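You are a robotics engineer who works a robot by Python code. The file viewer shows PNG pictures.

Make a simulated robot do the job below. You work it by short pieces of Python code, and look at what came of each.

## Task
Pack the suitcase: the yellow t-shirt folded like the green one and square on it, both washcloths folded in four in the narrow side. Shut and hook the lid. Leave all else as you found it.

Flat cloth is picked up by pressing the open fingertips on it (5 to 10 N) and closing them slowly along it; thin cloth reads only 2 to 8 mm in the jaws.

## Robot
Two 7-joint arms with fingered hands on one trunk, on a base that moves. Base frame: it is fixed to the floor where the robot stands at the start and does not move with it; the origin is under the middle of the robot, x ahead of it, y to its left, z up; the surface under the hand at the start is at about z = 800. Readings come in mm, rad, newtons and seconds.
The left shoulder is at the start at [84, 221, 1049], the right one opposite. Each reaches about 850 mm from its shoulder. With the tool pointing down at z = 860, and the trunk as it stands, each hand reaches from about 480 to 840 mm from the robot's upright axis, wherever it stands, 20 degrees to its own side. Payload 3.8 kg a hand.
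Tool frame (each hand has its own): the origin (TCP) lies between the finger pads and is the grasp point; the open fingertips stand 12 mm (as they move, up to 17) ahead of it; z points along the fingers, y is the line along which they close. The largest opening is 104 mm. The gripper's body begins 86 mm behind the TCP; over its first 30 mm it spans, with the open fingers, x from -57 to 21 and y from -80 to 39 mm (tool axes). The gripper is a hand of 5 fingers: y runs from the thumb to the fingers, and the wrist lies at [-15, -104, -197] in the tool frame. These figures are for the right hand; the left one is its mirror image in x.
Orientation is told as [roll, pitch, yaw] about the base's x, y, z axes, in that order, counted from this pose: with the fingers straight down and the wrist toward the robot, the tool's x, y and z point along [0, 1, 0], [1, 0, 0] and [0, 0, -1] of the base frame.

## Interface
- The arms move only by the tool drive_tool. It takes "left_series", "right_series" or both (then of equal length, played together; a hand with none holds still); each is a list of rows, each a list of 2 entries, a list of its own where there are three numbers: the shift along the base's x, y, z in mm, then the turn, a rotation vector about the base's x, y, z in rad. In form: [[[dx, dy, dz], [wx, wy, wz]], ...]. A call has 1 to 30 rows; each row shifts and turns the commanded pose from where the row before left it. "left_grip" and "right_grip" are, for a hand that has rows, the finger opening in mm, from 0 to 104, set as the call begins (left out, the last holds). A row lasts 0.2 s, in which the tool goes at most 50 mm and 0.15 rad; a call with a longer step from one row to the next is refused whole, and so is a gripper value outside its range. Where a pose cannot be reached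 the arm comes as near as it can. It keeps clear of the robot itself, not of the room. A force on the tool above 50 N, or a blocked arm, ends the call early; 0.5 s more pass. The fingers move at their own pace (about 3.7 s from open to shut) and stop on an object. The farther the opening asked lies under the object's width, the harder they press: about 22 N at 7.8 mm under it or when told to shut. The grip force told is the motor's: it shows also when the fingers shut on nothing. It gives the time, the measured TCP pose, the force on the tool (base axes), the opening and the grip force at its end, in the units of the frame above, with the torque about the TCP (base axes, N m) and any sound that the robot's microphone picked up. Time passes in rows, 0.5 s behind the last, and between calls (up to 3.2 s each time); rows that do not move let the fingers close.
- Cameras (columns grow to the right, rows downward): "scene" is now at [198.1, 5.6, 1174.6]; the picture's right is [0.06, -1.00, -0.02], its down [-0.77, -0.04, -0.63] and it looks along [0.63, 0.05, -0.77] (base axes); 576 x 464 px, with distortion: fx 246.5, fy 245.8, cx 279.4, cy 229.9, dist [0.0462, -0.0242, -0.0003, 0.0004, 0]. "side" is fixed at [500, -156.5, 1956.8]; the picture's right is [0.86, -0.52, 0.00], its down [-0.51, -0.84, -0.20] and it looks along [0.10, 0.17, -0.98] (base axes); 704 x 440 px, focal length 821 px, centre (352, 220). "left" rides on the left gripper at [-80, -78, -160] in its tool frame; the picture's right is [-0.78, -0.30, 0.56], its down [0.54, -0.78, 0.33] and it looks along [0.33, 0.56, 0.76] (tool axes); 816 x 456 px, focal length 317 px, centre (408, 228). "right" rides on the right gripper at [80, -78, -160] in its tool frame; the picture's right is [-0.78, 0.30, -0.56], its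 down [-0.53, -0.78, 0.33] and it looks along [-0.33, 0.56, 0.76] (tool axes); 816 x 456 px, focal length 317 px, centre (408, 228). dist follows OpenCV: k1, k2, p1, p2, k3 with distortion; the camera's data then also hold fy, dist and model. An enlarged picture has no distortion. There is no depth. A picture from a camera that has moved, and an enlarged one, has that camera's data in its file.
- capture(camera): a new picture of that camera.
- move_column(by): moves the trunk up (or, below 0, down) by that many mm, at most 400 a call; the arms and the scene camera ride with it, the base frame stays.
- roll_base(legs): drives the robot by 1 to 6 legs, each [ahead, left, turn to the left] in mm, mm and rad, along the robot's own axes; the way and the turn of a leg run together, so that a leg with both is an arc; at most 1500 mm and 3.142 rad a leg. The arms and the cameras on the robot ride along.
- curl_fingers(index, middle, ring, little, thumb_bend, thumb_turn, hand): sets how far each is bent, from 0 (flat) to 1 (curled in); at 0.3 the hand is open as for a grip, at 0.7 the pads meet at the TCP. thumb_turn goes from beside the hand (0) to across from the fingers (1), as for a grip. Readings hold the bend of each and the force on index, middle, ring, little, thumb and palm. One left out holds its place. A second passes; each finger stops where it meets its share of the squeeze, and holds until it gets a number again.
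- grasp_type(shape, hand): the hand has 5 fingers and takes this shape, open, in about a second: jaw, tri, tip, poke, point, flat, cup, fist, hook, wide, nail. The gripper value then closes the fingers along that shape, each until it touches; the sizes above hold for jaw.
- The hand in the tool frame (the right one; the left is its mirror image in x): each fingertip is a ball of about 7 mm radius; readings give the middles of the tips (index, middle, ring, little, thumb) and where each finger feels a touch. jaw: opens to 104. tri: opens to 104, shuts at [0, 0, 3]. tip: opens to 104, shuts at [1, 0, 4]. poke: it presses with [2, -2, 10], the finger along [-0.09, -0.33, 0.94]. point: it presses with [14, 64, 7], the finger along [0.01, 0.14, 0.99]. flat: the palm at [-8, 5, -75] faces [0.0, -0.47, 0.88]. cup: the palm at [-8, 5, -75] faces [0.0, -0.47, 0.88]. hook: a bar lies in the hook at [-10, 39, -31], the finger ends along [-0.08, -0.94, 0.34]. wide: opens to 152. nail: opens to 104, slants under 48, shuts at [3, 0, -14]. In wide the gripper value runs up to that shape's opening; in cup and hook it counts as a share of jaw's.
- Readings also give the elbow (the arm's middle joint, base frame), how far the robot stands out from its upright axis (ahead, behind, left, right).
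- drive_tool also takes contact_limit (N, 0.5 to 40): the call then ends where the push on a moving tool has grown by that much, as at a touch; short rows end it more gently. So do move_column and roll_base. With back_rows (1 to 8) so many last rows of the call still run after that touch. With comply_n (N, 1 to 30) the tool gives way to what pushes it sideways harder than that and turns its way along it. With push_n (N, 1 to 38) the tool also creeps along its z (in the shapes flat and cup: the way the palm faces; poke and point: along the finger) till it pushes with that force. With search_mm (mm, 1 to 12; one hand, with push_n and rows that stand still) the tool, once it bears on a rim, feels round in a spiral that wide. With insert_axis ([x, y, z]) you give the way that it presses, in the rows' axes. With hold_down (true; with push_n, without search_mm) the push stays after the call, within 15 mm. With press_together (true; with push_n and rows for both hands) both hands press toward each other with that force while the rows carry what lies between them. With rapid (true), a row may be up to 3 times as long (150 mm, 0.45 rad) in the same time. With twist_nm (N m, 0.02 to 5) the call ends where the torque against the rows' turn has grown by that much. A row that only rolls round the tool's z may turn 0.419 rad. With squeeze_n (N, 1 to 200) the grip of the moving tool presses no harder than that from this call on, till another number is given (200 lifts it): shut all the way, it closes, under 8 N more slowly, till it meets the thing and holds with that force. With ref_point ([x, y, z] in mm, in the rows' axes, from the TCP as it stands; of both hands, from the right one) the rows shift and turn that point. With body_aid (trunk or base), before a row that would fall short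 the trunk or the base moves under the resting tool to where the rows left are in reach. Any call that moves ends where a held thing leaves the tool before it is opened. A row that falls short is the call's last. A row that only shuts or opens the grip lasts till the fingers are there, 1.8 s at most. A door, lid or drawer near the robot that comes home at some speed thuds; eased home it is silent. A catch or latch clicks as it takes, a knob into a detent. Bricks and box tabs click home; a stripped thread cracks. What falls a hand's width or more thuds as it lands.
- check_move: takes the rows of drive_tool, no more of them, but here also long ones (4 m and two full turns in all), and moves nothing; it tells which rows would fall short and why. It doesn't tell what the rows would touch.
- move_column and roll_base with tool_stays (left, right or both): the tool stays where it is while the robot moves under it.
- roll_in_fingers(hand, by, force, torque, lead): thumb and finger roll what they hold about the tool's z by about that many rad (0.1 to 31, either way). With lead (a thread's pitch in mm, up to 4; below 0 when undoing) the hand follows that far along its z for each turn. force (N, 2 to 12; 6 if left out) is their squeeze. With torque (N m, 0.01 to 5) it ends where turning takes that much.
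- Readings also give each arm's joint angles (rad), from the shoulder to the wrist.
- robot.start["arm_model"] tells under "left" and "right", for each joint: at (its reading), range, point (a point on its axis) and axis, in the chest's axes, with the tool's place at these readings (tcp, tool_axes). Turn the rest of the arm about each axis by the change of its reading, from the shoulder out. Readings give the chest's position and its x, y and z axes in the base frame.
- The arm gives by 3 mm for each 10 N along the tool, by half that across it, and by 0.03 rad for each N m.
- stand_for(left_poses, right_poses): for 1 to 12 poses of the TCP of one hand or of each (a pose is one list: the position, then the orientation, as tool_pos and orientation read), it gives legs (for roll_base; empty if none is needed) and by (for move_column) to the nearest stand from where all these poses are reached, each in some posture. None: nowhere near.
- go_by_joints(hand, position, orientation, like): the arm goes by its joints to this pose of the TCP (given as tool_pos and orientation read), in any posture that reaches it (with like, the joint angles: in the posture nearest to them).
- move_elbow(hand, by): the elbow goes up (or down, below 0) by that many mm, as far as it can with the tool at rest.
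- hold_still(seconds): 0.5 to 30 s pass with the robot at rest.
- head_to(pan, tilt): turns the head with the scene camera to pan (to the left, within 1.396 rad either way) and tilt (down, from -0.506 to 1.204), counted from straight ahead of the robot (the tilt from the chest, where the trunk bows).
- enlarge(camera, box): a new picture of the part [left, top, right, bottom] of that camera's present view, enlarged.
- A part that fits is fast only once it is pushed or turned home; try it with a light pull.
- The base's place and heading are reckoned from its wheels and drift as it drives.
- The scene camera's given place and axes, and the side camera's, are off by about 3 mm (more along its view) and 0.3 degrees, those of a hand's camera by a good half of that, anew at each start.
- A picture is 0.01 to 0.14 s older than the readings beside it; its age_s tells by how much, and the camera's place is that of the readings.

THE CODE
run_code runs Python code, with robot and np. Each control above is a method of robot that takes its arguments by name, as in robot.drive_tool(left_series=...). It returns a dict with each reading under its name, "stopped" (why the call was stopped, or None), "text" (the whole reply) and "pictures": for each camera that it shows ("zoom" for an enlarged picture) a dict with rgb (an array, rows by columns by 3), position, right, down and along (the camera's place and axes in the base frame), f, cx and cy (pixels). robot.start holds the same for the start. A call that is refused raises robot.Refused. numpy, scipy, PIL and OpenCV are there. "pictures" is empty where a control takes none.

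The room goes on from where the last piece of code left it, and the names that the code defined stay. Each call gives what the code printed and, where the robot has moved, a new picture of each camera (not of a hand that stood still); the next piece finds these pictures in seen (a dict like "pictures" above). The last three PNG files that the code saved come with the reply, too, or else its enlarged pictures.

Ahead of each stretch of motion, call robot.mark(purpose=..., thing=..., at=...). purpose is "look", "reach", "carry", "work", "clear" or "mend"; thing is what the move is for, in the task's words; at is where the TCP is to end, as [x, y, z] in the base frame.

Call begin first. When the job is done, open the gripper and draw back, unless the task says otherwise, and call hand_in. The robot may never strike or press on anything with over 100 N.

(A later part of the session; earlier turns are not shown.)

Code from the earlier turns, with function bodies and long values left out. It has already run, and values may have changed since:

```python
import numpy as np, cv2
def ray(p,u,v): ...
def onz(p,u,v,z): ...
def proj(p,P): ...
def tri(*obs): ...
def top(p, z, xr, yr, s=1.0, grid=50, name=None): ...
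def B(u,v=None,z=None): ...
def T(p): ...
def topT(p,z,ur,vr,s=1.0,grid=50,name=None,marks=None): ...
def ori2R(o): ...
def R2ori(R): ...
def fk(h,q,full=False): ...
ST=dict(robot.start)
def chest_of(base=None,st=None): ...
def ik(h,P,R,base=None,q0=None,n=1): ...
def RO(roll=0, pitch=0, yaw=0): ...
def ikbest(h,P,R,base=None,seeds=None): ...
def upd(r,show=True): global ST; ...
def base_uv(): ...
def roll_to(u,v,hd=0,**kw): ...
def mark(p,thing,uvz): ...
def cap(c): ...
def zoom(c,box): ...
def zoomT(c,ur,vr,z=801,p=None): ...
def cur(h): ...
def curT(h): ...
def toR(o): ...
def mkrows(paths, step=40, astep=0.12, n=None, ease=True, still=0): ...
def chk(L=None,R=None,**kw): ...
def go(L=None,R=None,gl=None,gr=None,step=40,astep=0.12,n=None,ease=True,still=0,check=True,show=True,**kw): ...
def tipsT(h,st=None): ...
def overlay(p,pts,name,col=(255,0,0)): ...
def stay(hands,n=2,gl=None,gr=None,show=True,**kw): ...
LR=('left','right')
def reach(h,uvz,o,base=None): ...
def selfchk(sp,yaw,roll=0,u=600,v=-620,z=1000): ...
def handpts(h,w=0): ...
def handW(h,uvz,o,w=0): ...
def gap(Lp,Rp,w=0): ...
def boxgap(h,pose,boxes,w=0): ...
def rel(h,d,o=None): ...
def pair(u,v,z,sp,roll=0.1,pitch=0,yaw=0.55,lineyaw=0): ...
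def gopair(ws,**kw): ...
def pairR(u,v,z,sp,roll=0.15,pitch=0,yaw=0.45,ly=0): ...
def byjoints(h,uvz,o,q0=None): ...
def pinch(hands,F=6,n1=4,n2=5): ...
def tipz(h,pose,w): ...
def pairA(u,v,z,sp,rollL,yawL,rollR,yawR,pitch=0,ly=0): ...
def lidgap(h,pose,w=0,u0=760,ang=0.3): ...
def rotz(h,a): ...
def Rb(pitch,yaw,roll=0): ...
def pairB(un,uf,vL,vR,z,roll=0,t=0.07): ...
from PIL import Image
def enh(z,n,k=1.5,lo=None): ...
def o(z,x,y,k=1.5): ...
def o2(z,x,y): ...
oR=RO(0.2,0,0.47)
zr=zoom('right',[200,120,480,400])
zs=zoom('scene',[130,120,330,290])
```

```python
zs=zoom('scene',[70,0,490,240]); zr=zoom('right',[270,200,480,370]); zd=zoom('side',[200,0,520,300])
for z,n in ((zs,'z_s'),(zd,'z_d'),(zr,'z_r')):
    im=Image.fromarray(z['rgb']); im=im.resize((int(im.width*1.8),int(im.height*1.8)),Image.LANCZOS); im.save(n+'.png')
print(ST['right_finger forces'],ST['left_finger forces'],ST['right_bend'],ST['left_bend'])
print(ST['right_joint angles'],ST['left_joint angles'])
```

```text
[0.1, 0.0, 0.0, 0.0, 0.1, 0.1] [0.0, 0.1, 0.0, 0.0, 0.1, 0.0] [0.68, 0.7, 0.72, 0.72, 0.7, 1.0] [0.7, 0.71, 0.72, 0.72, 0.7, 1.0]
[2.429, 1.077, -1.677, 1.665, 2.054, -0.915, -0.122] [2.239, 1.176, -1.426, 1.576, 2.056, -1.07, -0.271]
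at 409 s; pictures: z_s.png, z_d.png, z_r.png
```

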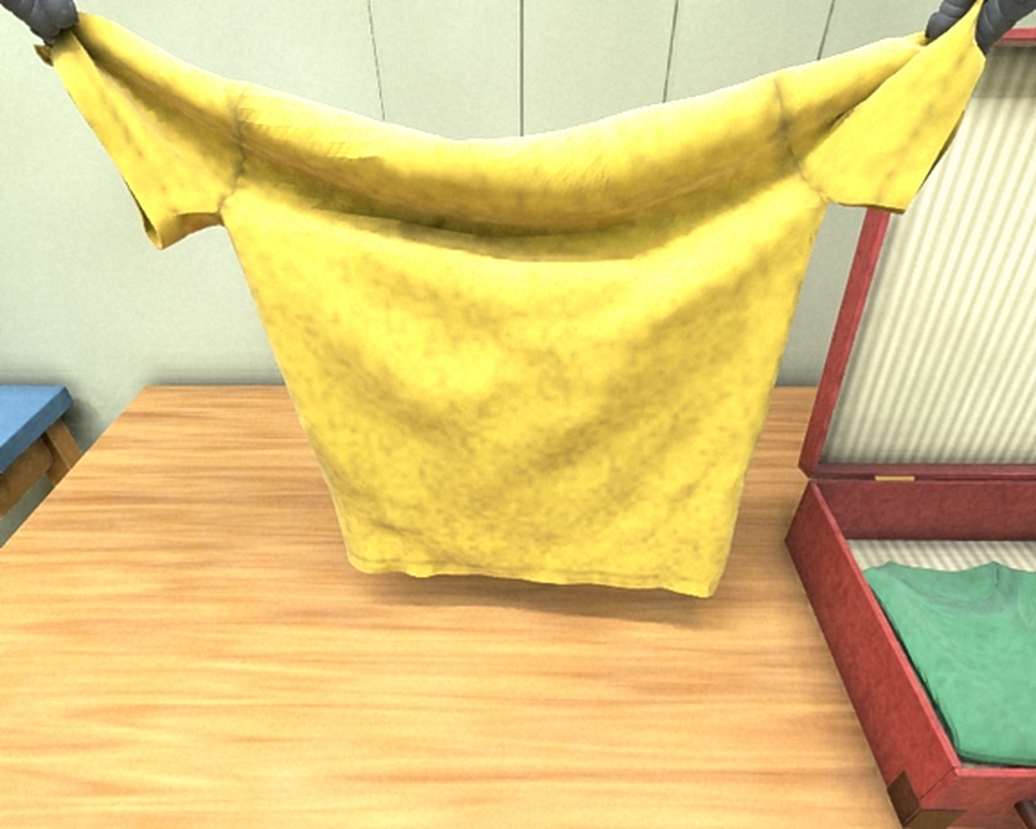

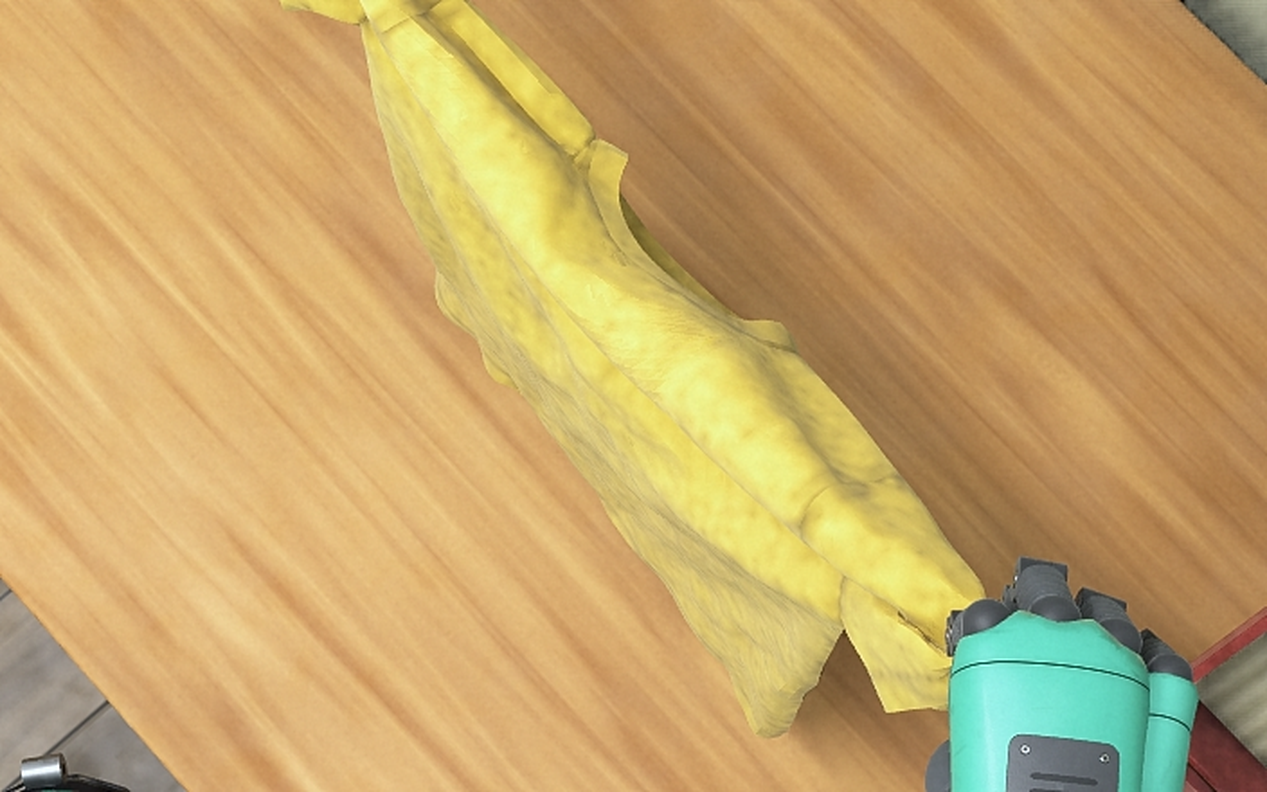

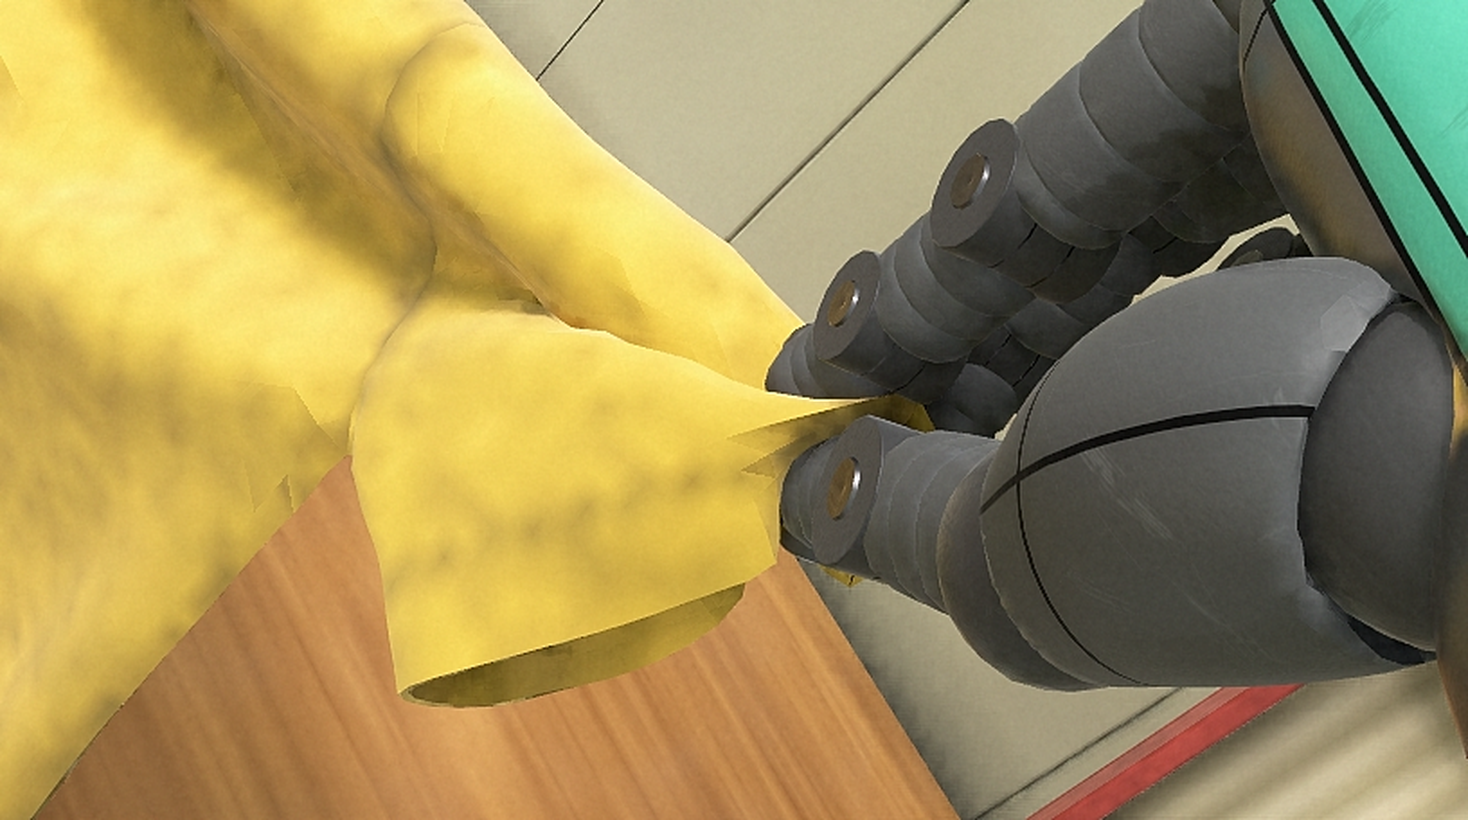

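```python
for bu in (80,100,120):
  for dz in (0,60,120):
    res=[]
    for (u,z,p,y) in ((860,1195,-0.45,0.75),(760,1090,-0.35,0.75),(620,950,-0.2,0.75),(490,822,0,0.75),(470,822,0,0.75)):
        res.append((reach('left',(u,110+230,z),RO(0,p,-y),base=(bu,110,dz)),reach('right',(u,110-230,z),RO(0,p,y),base=(bu,110,dz))))
    print(bu,dz,res)
pr=cap('right');pl=cap('left');ps=cap('scene')
```

```text
80 0 [(np.float64(29.0), np.float64(29.8)), (np.float64(0.1), np.float64(0.2)), (np.float64(0.0), np.float64(0.0)), (np.float64(0.0), np.float64(0.3)), (np.float64(0.1), np.float64(0.0))]
80 60 [(np.float64(8.0), np.float64(8.9)), (np.float64(0.2), np.float64(0.4)), (np.float64(0.1), np.float64(0.1)), (np.float64(0.3), np.float64(0.1)), (np.float64(0.0), np.float64(0.2))]
80 120 [(np.float64(0.4), np.float64(0.2)), (np.float64(0.0), np.float64(0.0)), (np.float64(0.0), np.float64(0.3)), (np.float64(0.2), np.float64(0.1)), (np.float64(0.0), np.float64(0.2))]
100 0 [(np.float64(10.0), np.float64(11.0)), (np.float64(0.0), np.float64(0.1)), (np.float64(0.0), np.float64(0.0)), (np.float64(0.1), np.float64(0.0)), (np.float64(0.3), np.float64(0.1))]
100 60 [(np.float64(0.1), np.float64(0.3)), (np.float64(0.1), np.float64(0.1)), (np.float64(0.2), np.float64(0.1)), (np.float64(0.0), np.float64(0.2)), (np.float64(0.1), np.float64(0.0))]
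100 120 [(np.float64(0.1), np.float64(0.3)), (np.float64(0.0), np.float64(0.0)), (np.float64(0.0), np.float64(0.0)), (np.float64(0.0), np.float64(0.2)), (np.float64(0.1), np.float64(0.1))]
120 0 [(np.float64(0.2), np.float64(0.1)), (np.float64(0.0), np.float64(0.0)), (np.float64(0.1), np.float64(0.0)), (np.float64(0.3), np.float64(0.1)), (np.float64(17.0), np.float64(15.3))]
120 60 [(np.float64(0.0), np.float64(0.1)), (np.float64(0.1), np.float64(0.1)), (np.float64(0.0), np.float64(0.2)), (np.float64(0.1), np.float64(0.0)), (np.float64(0.2), np.float64(0.0))]
120 120 [(np.float64(0.1), np.float64(0.0)), (np.float64(0.0), np.float64(0.0)), (np.float64(0.0), np.float64(0.0)), (np.float64(0.1), np.float64(0.1)), (np.float64(0.3), np.float64(0.1))]
at 409 s; pictures: none, as the robot has not moved
```

```python
mark('carry','yellow t-shirt',(850,340,1205))
upd(robot.move_column(by=70),False)
roll_to(100,110)
print(curT('left'),curT('right'))
b,hd=base_uv(); VC=b[1]
r=go(L=[((850,VC+225,1215),RO(0,-0.45,-0.75))],R=[((850,VC-225,1215),RO(0,-0.45,0.75))],step=22,still=3)
print(ST['left_mean force'],ST['right_mean force'])
```

```text
t=412.0 stop=None
  l uvz=[ 672.8  359.2 1269.2] ori=[ 0.   -0.45 -0.75] F=[ 0.3 -0.7 -0.8] w=0.0 ff=22.0
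  r uvz=[ 674.4  -61.2 1265.7] ori=[-0.   -0.45  0.76] F=[-0.2  1.2  0.1] w=0.0 ff=10.0
base (array([ 97.8, 107. ]), -0.001)
[ 672.80516033  359.17921186 1269.2       ] [ 674.37121297  -61.24138407 1265.7       ]
Traceback (most recent call last):
  File "code125", line 7, in <module>
    r=go(L=[((850,VC+225,1215),RO(0,-0.45,-0.75))],R=[((850,VC-225,1215),RO(0,-0.45,0.75))],step=22,still=3)
  File "code12", line 39, in go
    if 'every row is in reach' not in t: raise RuntimeError(t)
                                         ^^^^^^^^^^^^^^^^^^^^^
RuntimeError: right hand would fall short: row 10 (row 10: the arm is stretched; short by 5.0 mm and 0.0 rad; no clear posture reaches the last pose from here; it does with the base 100.0 mm ahead and 0.0 to the left; it does with the tool turned by [0.052, -0.244, -0.087] rad about the base axes; with body_aid the robot looks for a place from which the rows are in reach)
left fingertips at the last pose, as now bent (base frame): [[773.0, 477.0, 1213.0], [783.0, 491.0, 1214.0], [787.0, 508.0, 1215.0], [793.0, 521.0, 1228.0], [770.0, 486.0, 1211.0]]
right fingertips at the last pose, as now bent (base frame): [[856.0, 50.0, 1213.0], [869.0, 40.0, 1213.0], [880.0, 25.0, 1216.0], [890.0, 13.0, 1227.0], [855.0, 37.0, 1209.0]]
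at 412 s; pictures: scene, right, left, side
```

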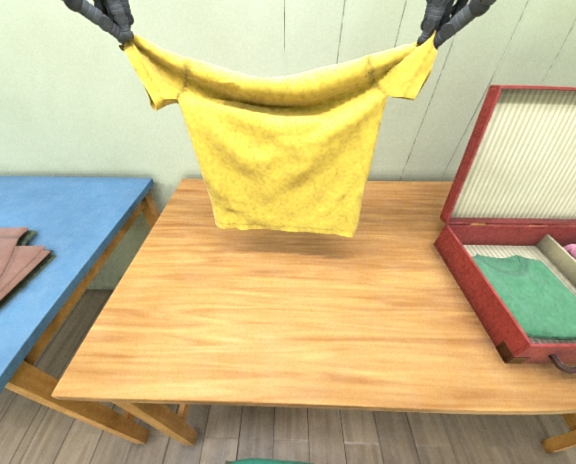

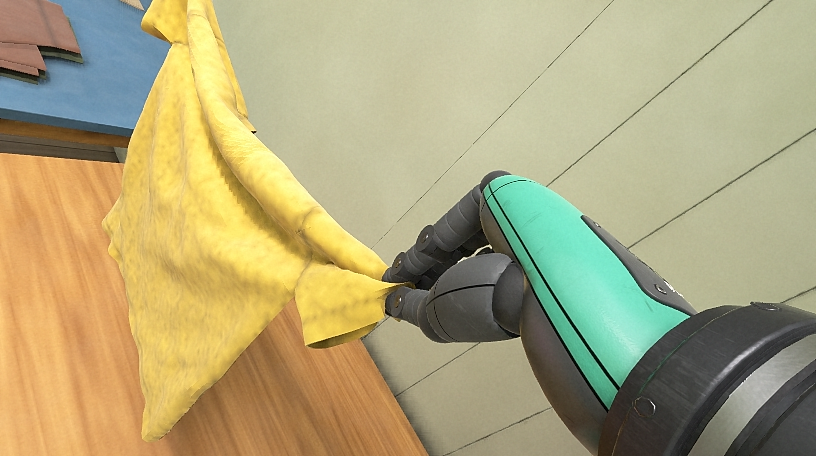

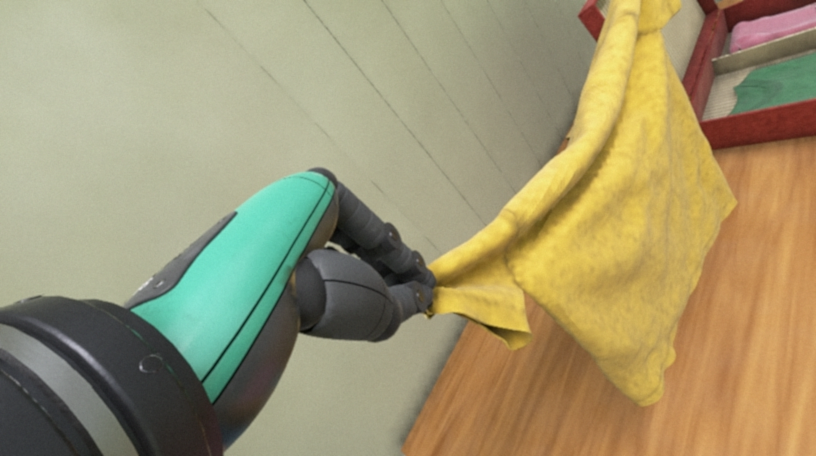

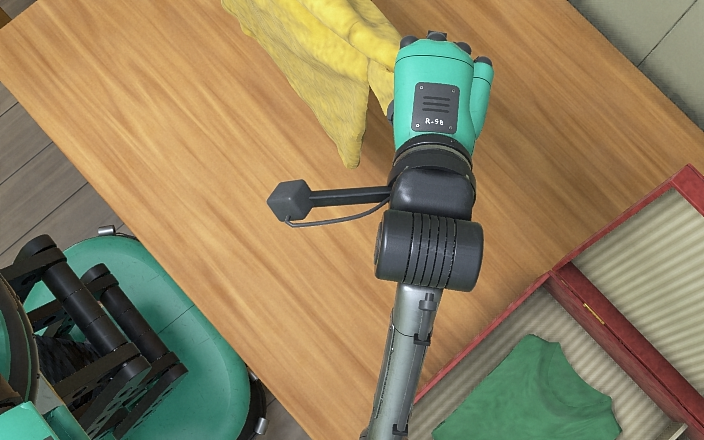

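```python
VC=95
r=go(L=[((845,VC+227,1215),RO(0,-0.6,-0.68))],R=[((845,VC-227,1215),RO(0,-0.6,0.68))],step=22,still=4)
print(ST['left_mean force'],ST['right_mean force'])
zs=zoom('scene',[130,30,450,240]); im=Image.fromarray(zs['rgb']); im.resize((int(im.width*1.8),int(im.height*1.8)),Image.LANCZOS).save('z_s.png')
```

```text
t=416.8 stop=None
  l uvz=[ 844.8  322.  1216. ] ori=[-0.   -0.6  -0.68] F=[ 0.4 -0.5 -0.5] w=0.0 ff=21.8
  r uvz=[ 845.2 -132.2 1214.6] ori=[-0.   -0.6   0.68] F=[-0.5  1.6  0.5] w=0.0 ff=9.6
  | left joints allow a turn about the tool's z of: [0.175, -2.094]
  | right joints allow a turn about the tool's z of: [2.094, -0.175]
[0.46, -0.66, -0.44] [-0.74, 1.43, 0.31]
at 417 s; pictures: scene, right, left, side, z_s.png
```

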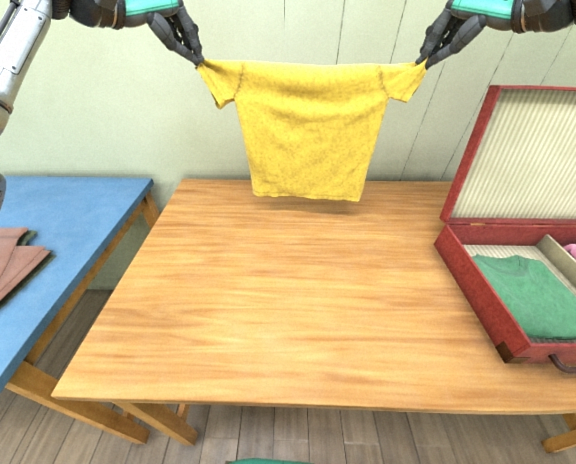

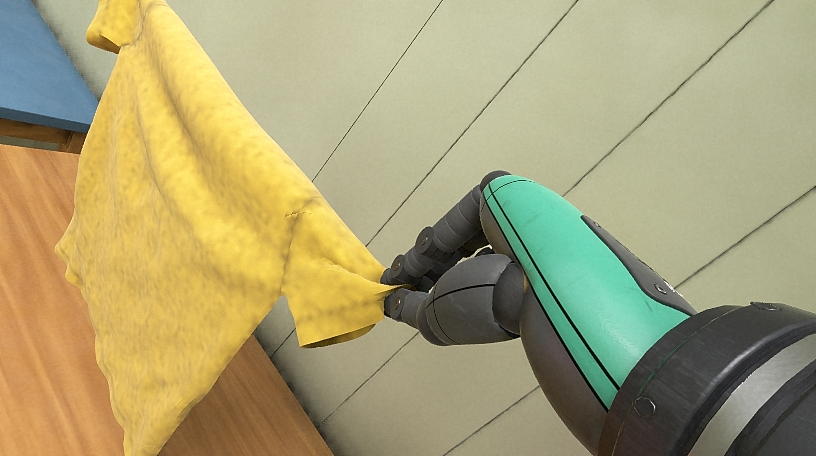

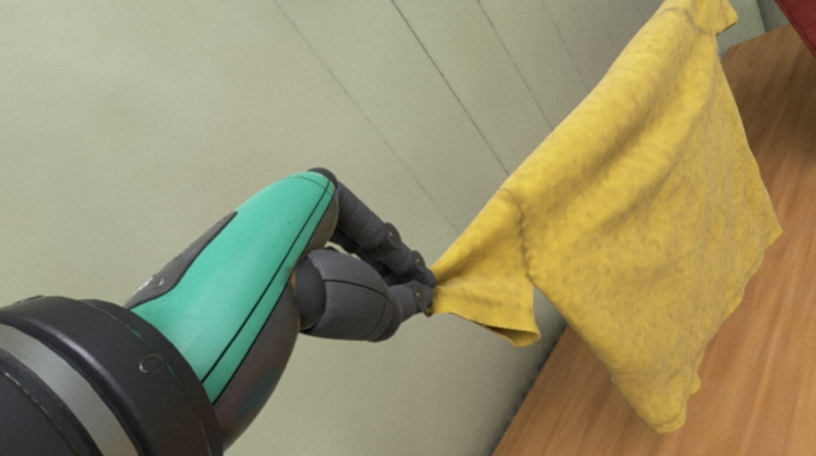

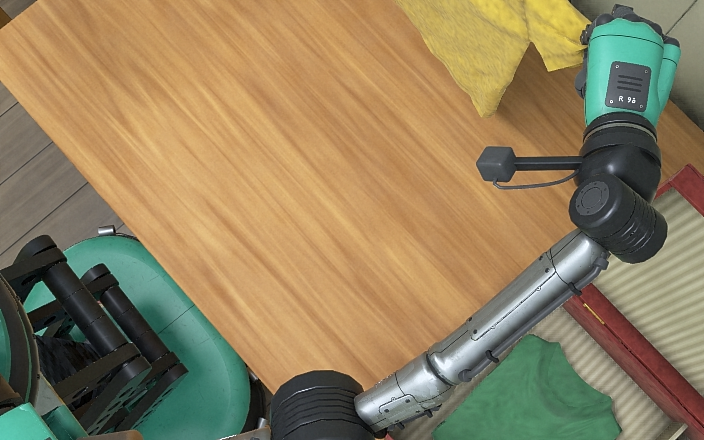

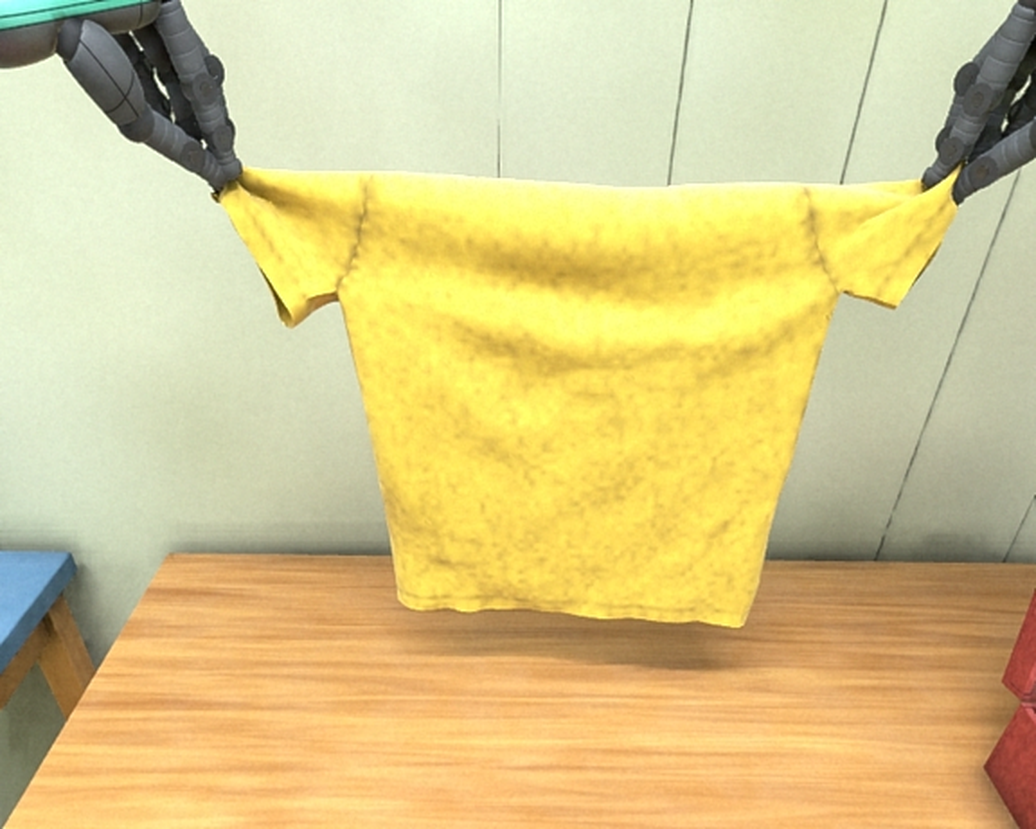

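```python
pl=seen['left'];pr=seen['right'];pd=seen['side']
for n,ob in {'hemR':[(zs,744/1.8,627/1.8),(pl,781,235)],'hemL':[(zs,399/1.8,600/1.8),(pr,55,247)],'hemL2':[(zs,405/1.8,606/1.8),(pl,675,430)],'pitR':[(zs,840/1.8,292/1.8),(pr,282,294)],'pitL':[(zs,339/1.8,297/1.8),(pl,533,287)]}.items():
    r=tri(*ob); print(n,np.round(T(r[0])),r[1])
```

```text
hemR [832. -67. 879.] [3.9, 3.9]
hemL [846. 233. 882.] [8.4, 8.4]
hemL2 [841. 230. 889.] [1.6, 1.6]
pitR [ 833.  -77. 1149.] [1.7, 1.7]
pitL [ 843.  258. 1142.] [0.3, 0.3]
at 417 s; pictures: none, as the robot has not moved
```

```python
ps=seen['scene']; print('table edge',T(onz(ps,300,405,800)),T(onz(ps,100,399,800)),T(onz(ps,500,410,800)))
mark('work','yellow t-shirt',(485,VC+227,824))
W=[(842,1150,-0.6,0.68),(805,1103,-0.55,0.7),(650,960,-0.42,0.78),(530,860,-0.3,0.85),(485,828,-0.25,0.9)]
L=[((u,VC+227,z),RO(0,p,-y)) for u,z,p,y in W]; R=[((u,VC-227,z),RO(0,p,y)) for u,z,p,y in W]
r=go(L=L,R=R,step=24,still=2)
```

```text
table edge [352.66830722  93.05469831 800.        ] [340.61990577 436.41480174 800.        ] [ 367.3081184  -237.48527052  800.        ]
t=422.1 stop=None
  l uvz=[484.3 322.6 828.1] ori=[ 0.   -0.25 -0.9 ] F=[ 0.5 -0.7 -0.3] w=0.0 ff=21.9
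  r uvz=[ 483.9 -131.6  828.8] ori=[ 0.   -0.25  0.9 ] F=[-0.3  1.3  0.4] w=0.0 ff=10.3
  | left joints allow a turn about the tool's z of: [0.0, 0.0]
  | right joints allow a turn about the tool's z of: [0.0, -2.967]
at 422 s; pictures: scene, right, left, side
```

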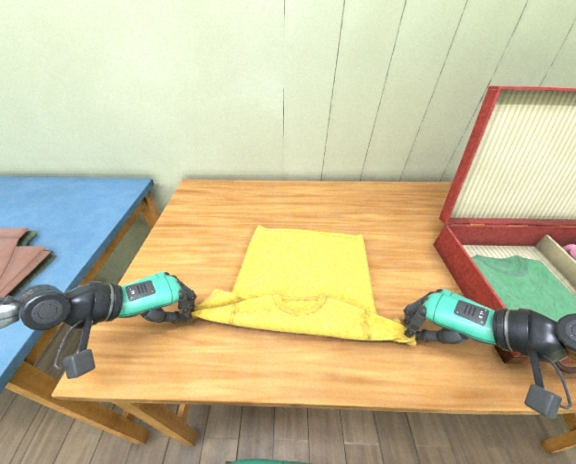

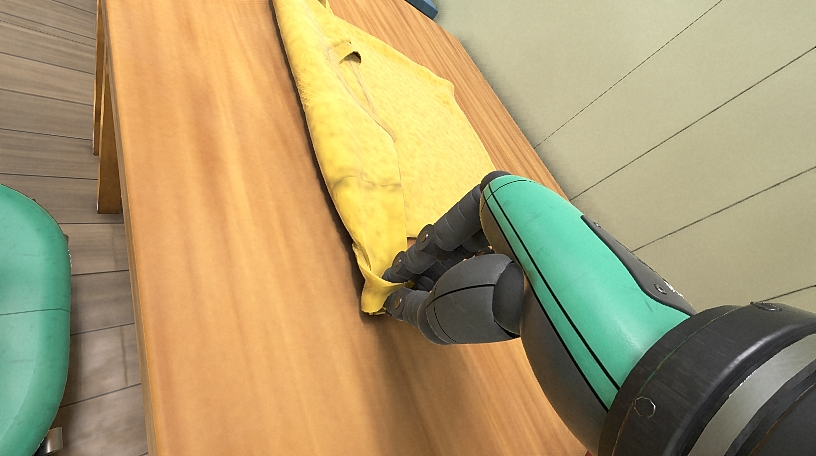

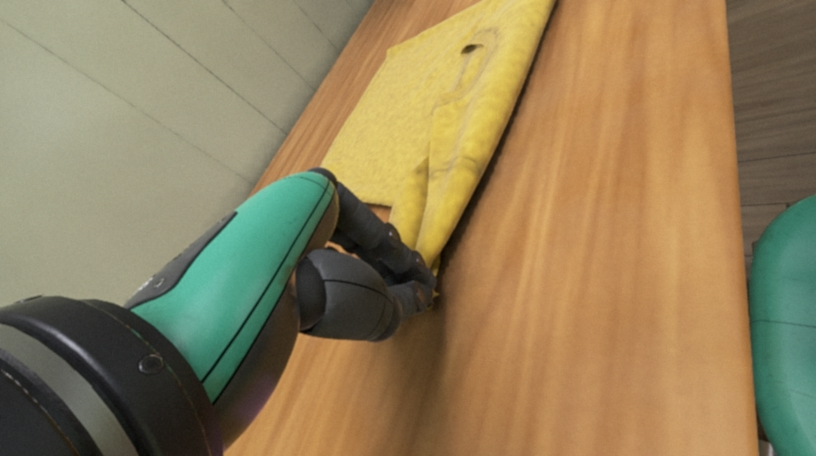

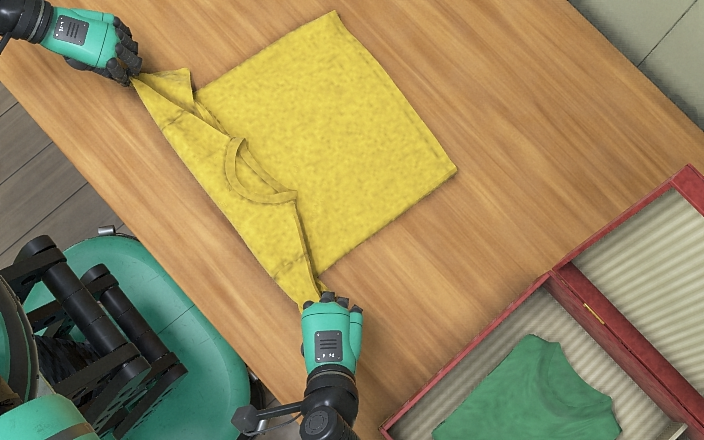

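```python
zs=zoom('scene',[170,210,440,360]); zr=zoom('right',[290,160,460,340]); zd=zoom('side',[100,40,380,330])
for z,n in ((zs,'z_s'),(zd,'z_d'),(zr,'z_r')):
    im=Image.fromarray(z['rgb']); im=im.resize((int(im.width*1.8),int(im.height*1.8)),Image.LANCZOS); im.save(n+'.png')
print(ST['right_joint angles'],ST['left_joint angles'])
```

```text
[0.311, 1.649, -0.806, 2.169, 2.222, -0.244, -1.105] [0.236, 1.56, -0.703, 2.217, 1.665, -0.26, -0.572]
at 423 s; pictures: z_s.png, z_d.png, z_r.png
```

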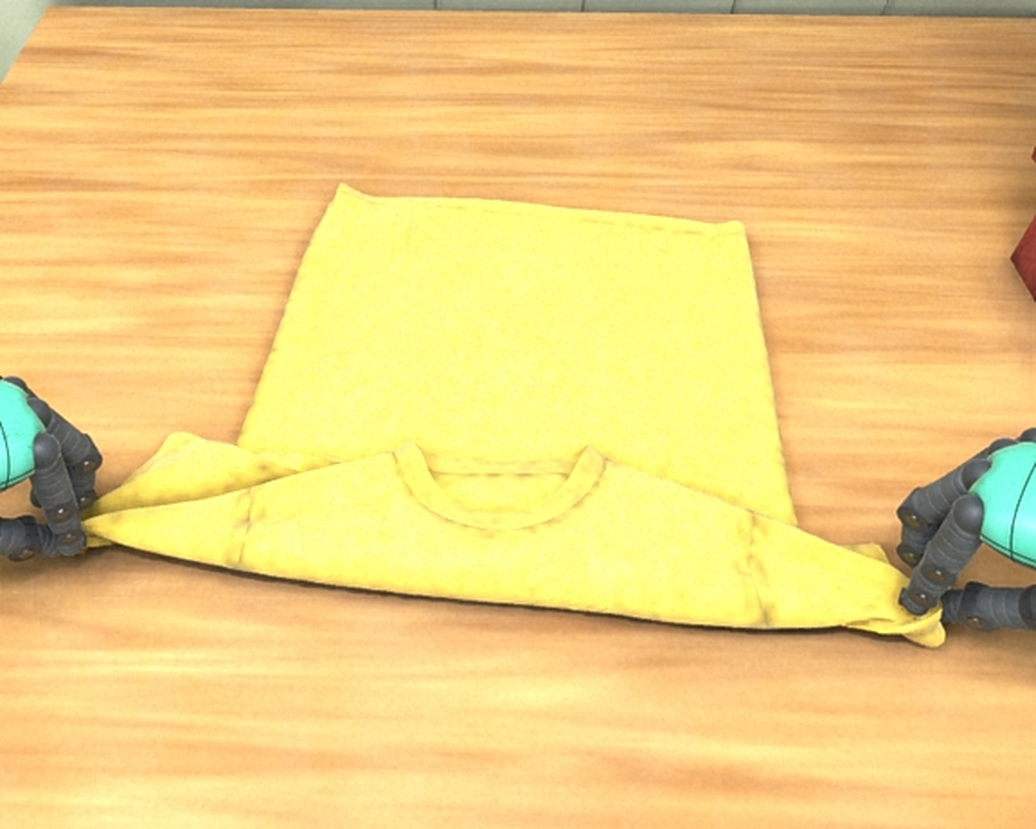

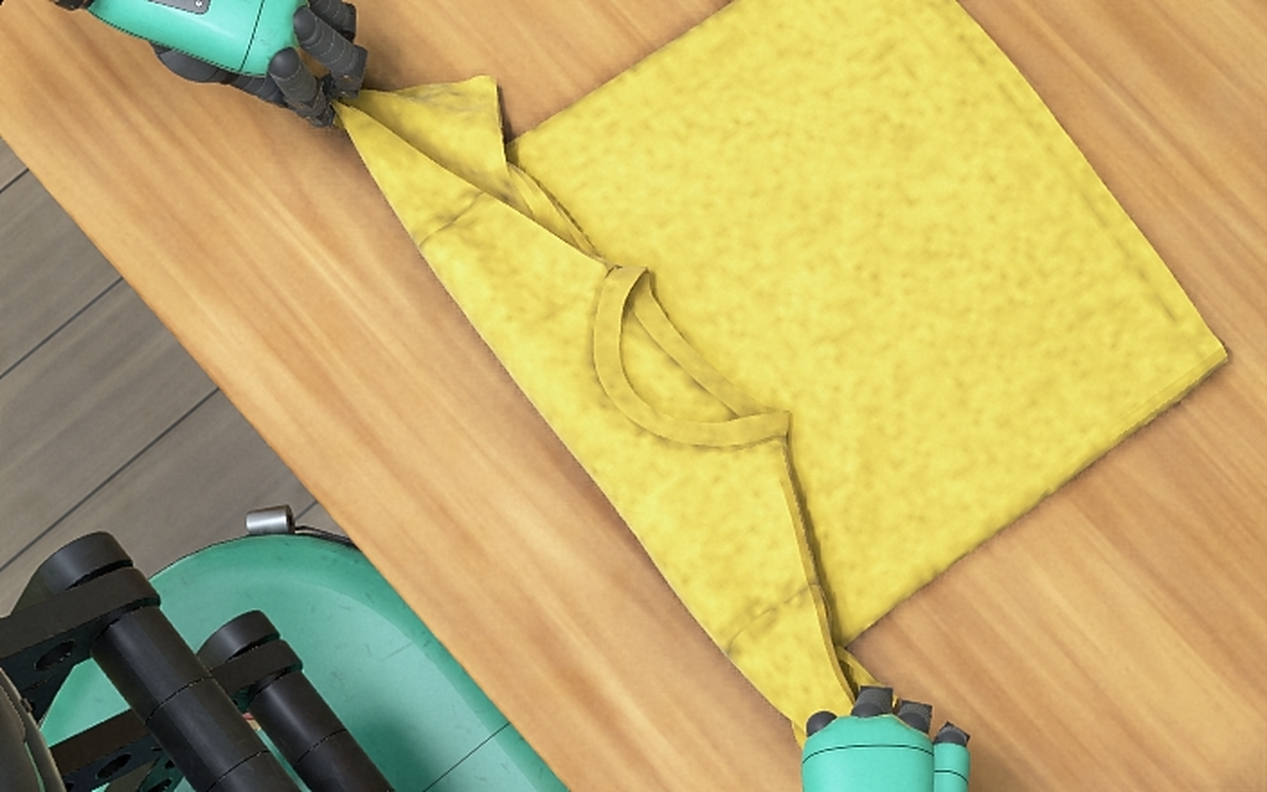

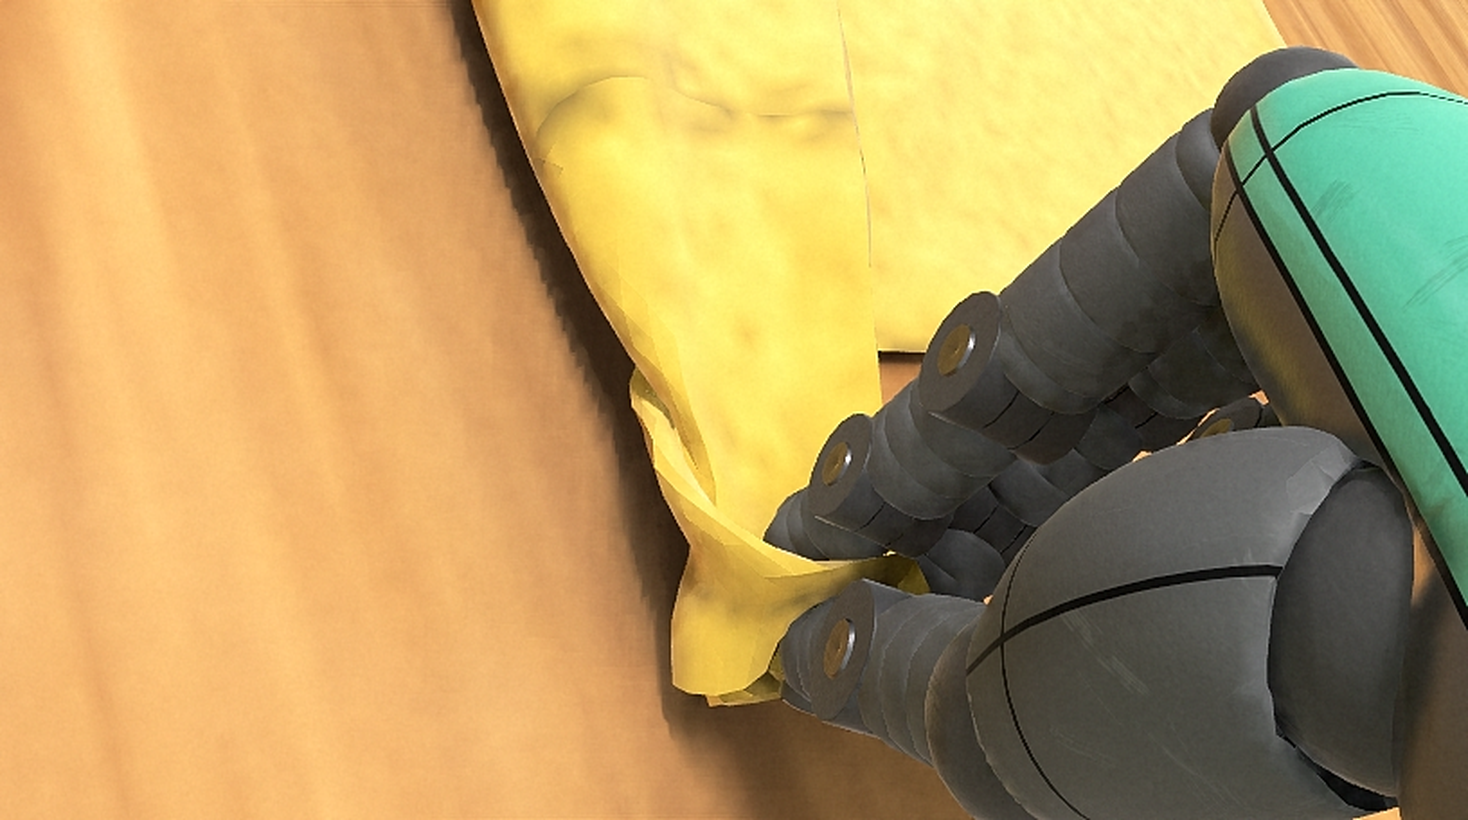

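```python
mark('clear','yellow t-shirt',(500,VC+227,900))
stay(LR,2,gl=28,gr=28,show=False)
r=go(L=[((488,VC+229,865),RO(0,-0.2,-0.88)),((505,VC+232,905),RO(0,-0.1,-0.8))],R=[((488,VC-229,865),RO(0,-0.2,0.88)),((505,VC-232,905),RO(0,-0.1,0.8))],step=22)
```

```text
t=425.4 stop=None
  l uvz=[505.7 326.5 904.7] ori=[-0.  -0.1 -0.8] F=[ 0.1 -0.  -0.4] w=25.3 ff=0.2
  r uvz=[ 505.2 -137.3  904.9] ori=[ 0.  -0.1  0.8] F=[-0.4  0.5  0. ] w=29.7 ff=0.1
  | left joints allow a turn about the tool's z of: [3.316, -2.443]
  | right joints allow a turn about the tool's z of: [0.0, -3.142]
at 425 s; pictures: scene, right, left, side
```

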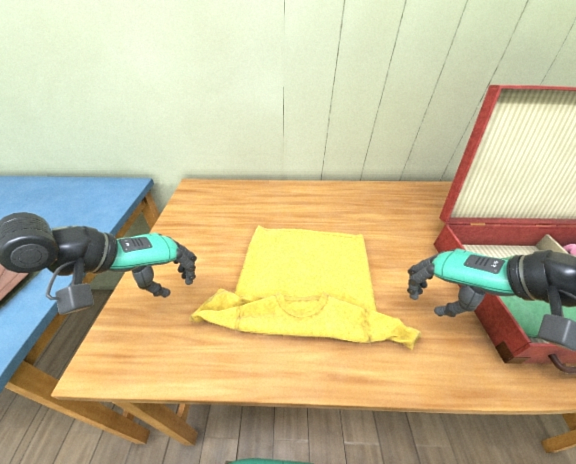

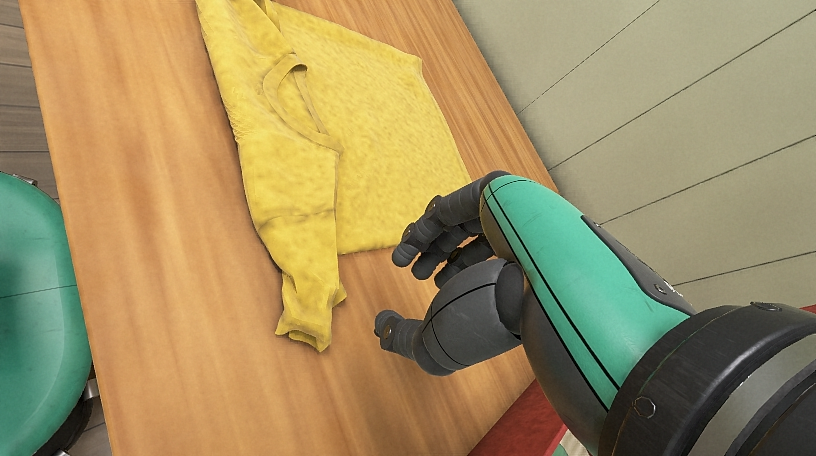

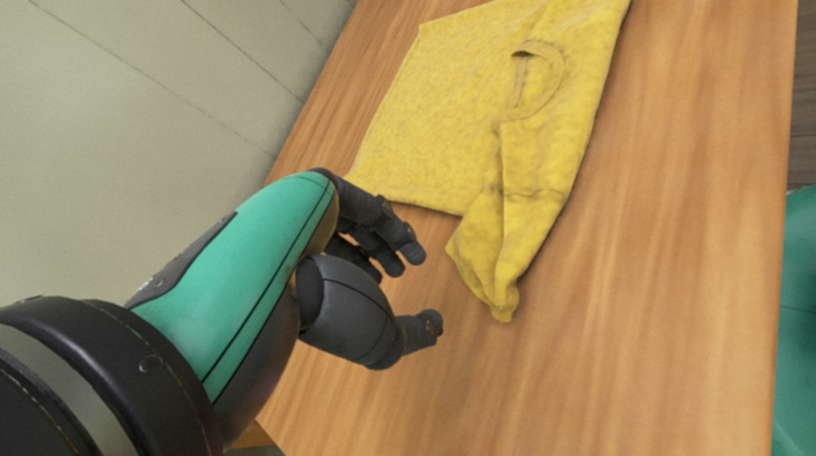

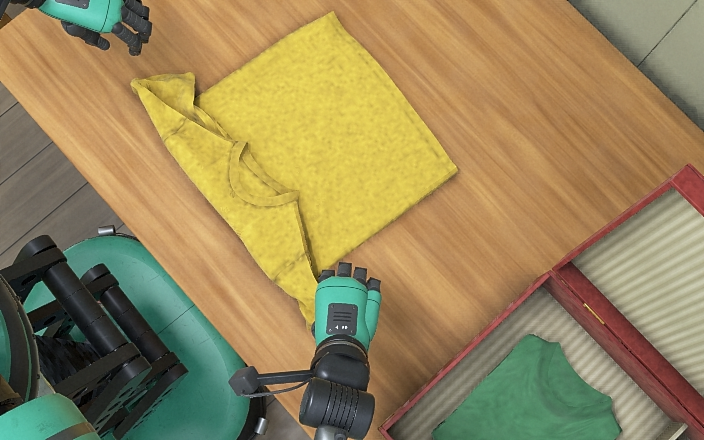

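```python
zr=zoom('right',[225,35,385,185]); zl=zoom('left',[460,10,600,150]); zs=zoom('scene',[255,275,345,345])
for z,n in ((zs,'z_s'),(zl,'z_l'),(zr,'z_r')):
    im=Image.fromarray(z['rgb']); im=im.resize((int(im.width*1.5),int(im.height*1.5)),Image.LANCZOS); im.save(n+'.png')
```

```text
at 425 s; pictures: z_s.png, z_l.png, z_r.png
```

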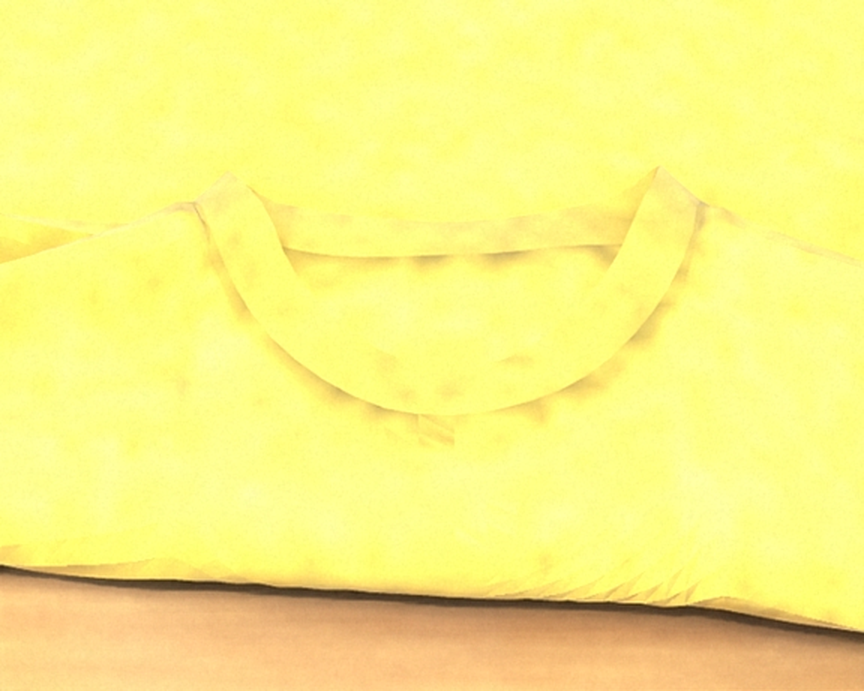

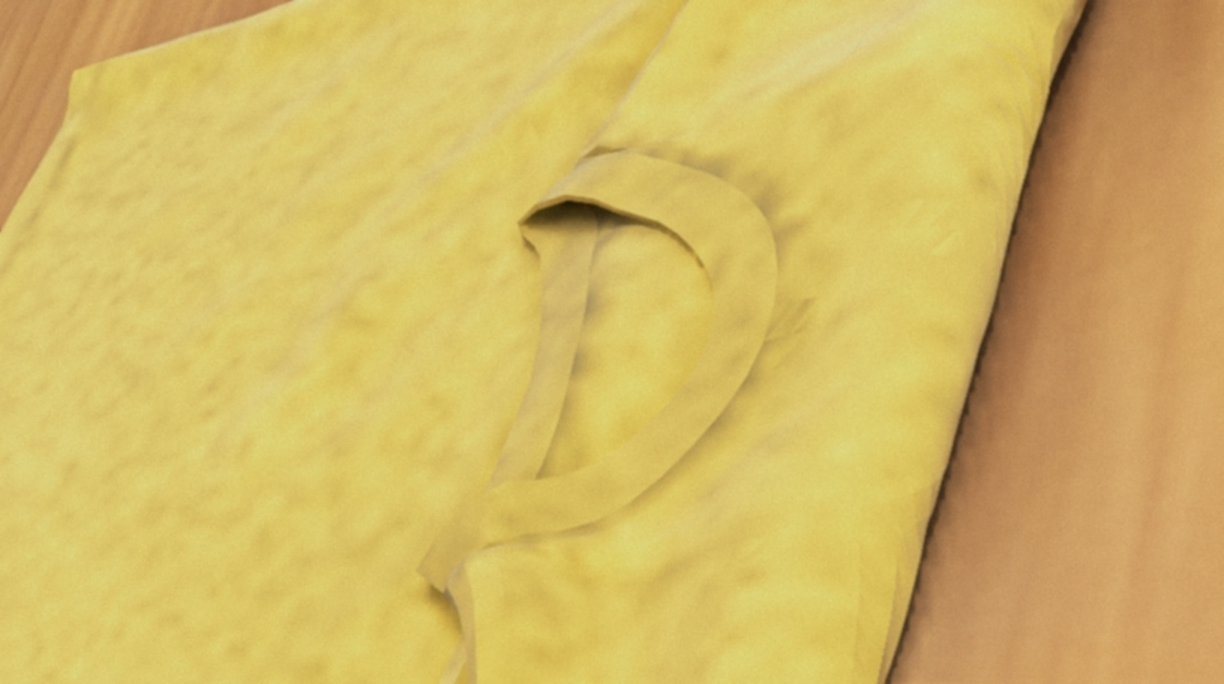

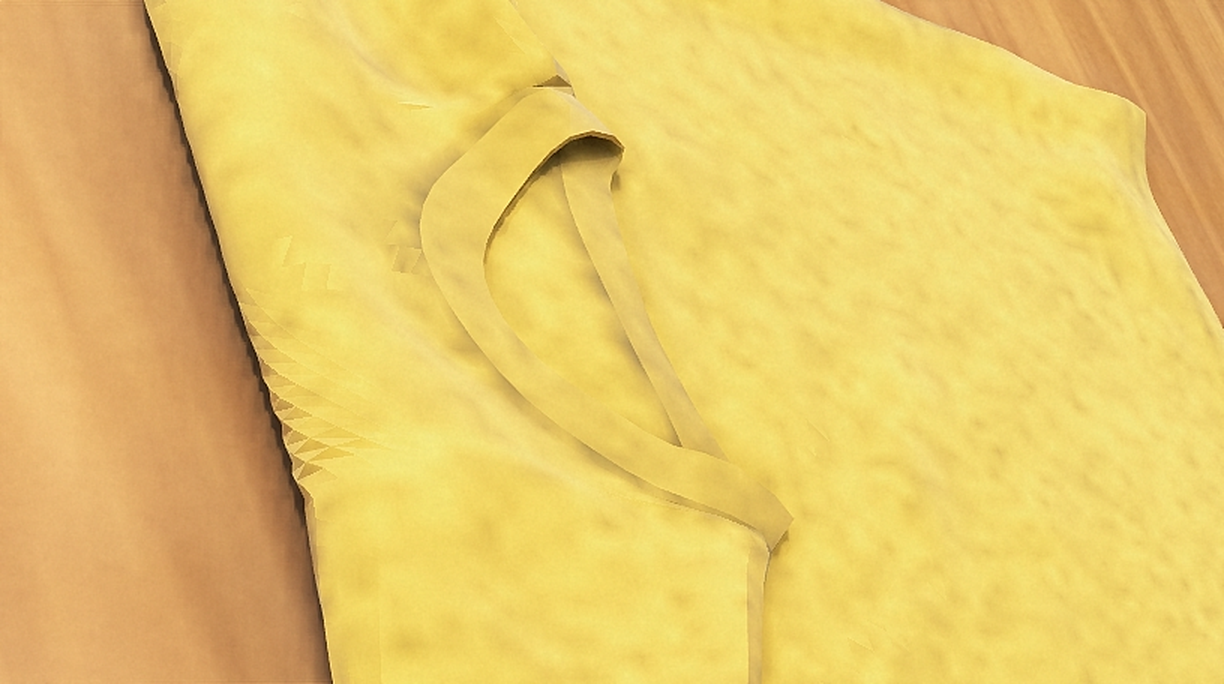

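```python
def o(z,x,y,k=1.5): return (z,x/k,y/k)
pts={'neckR':[o(zs,658,168),o(zl,519,222),o(zr,793,519)],
'neckL':[o(zs,231,175),o(zl,420,571),o(zr,624,149)],
'seamR':[o(zs,700,203),o(zl,585,157),o(zr,770,550)],
'seamL':[o(zs,196,204),o(zl,465,560),o(zr,572,88)],
'front':[o(zs,437,418),o(zl,770,322),o(zr,430,262)]}
for n,ob in pts.items():
    print(n,[ (np.round(T(tri(*[ob[i] for i in s])[0])).tolist()) for s in ([0,1],[0,2],[1,2])])
zs2=zoom('scene',[170,210,440,360])
a=topT(zs2,806,(380,860),(-220,400),1.6,grid=20,name='t_s.png')
```

```text
neckR [[567.0, 41.0, 817.0], [583.0, 37.0, 798.0], [575.0, 29.0, 809.0]]
neckL [[555.0, 142.0, 822.0], [570.0, 143.0, 804.0], [564.0, 133.0, 812.0]]
seamR [[552.0, 33.0, 823.0], [573.0, 28.0, 798.0], [562.0, 17.0, 813.0]]
seamL [[539.0, 149.0, 832.0], [556.0, 150.0, 813.0], [549.0, 139.0, 821.0]]
front [[496.0, 93.0, 824.0], [508.0, 93.0, 808.0], [503.0, 84.0, 817.0]]
at 425 s; pictures: t_s.png
```

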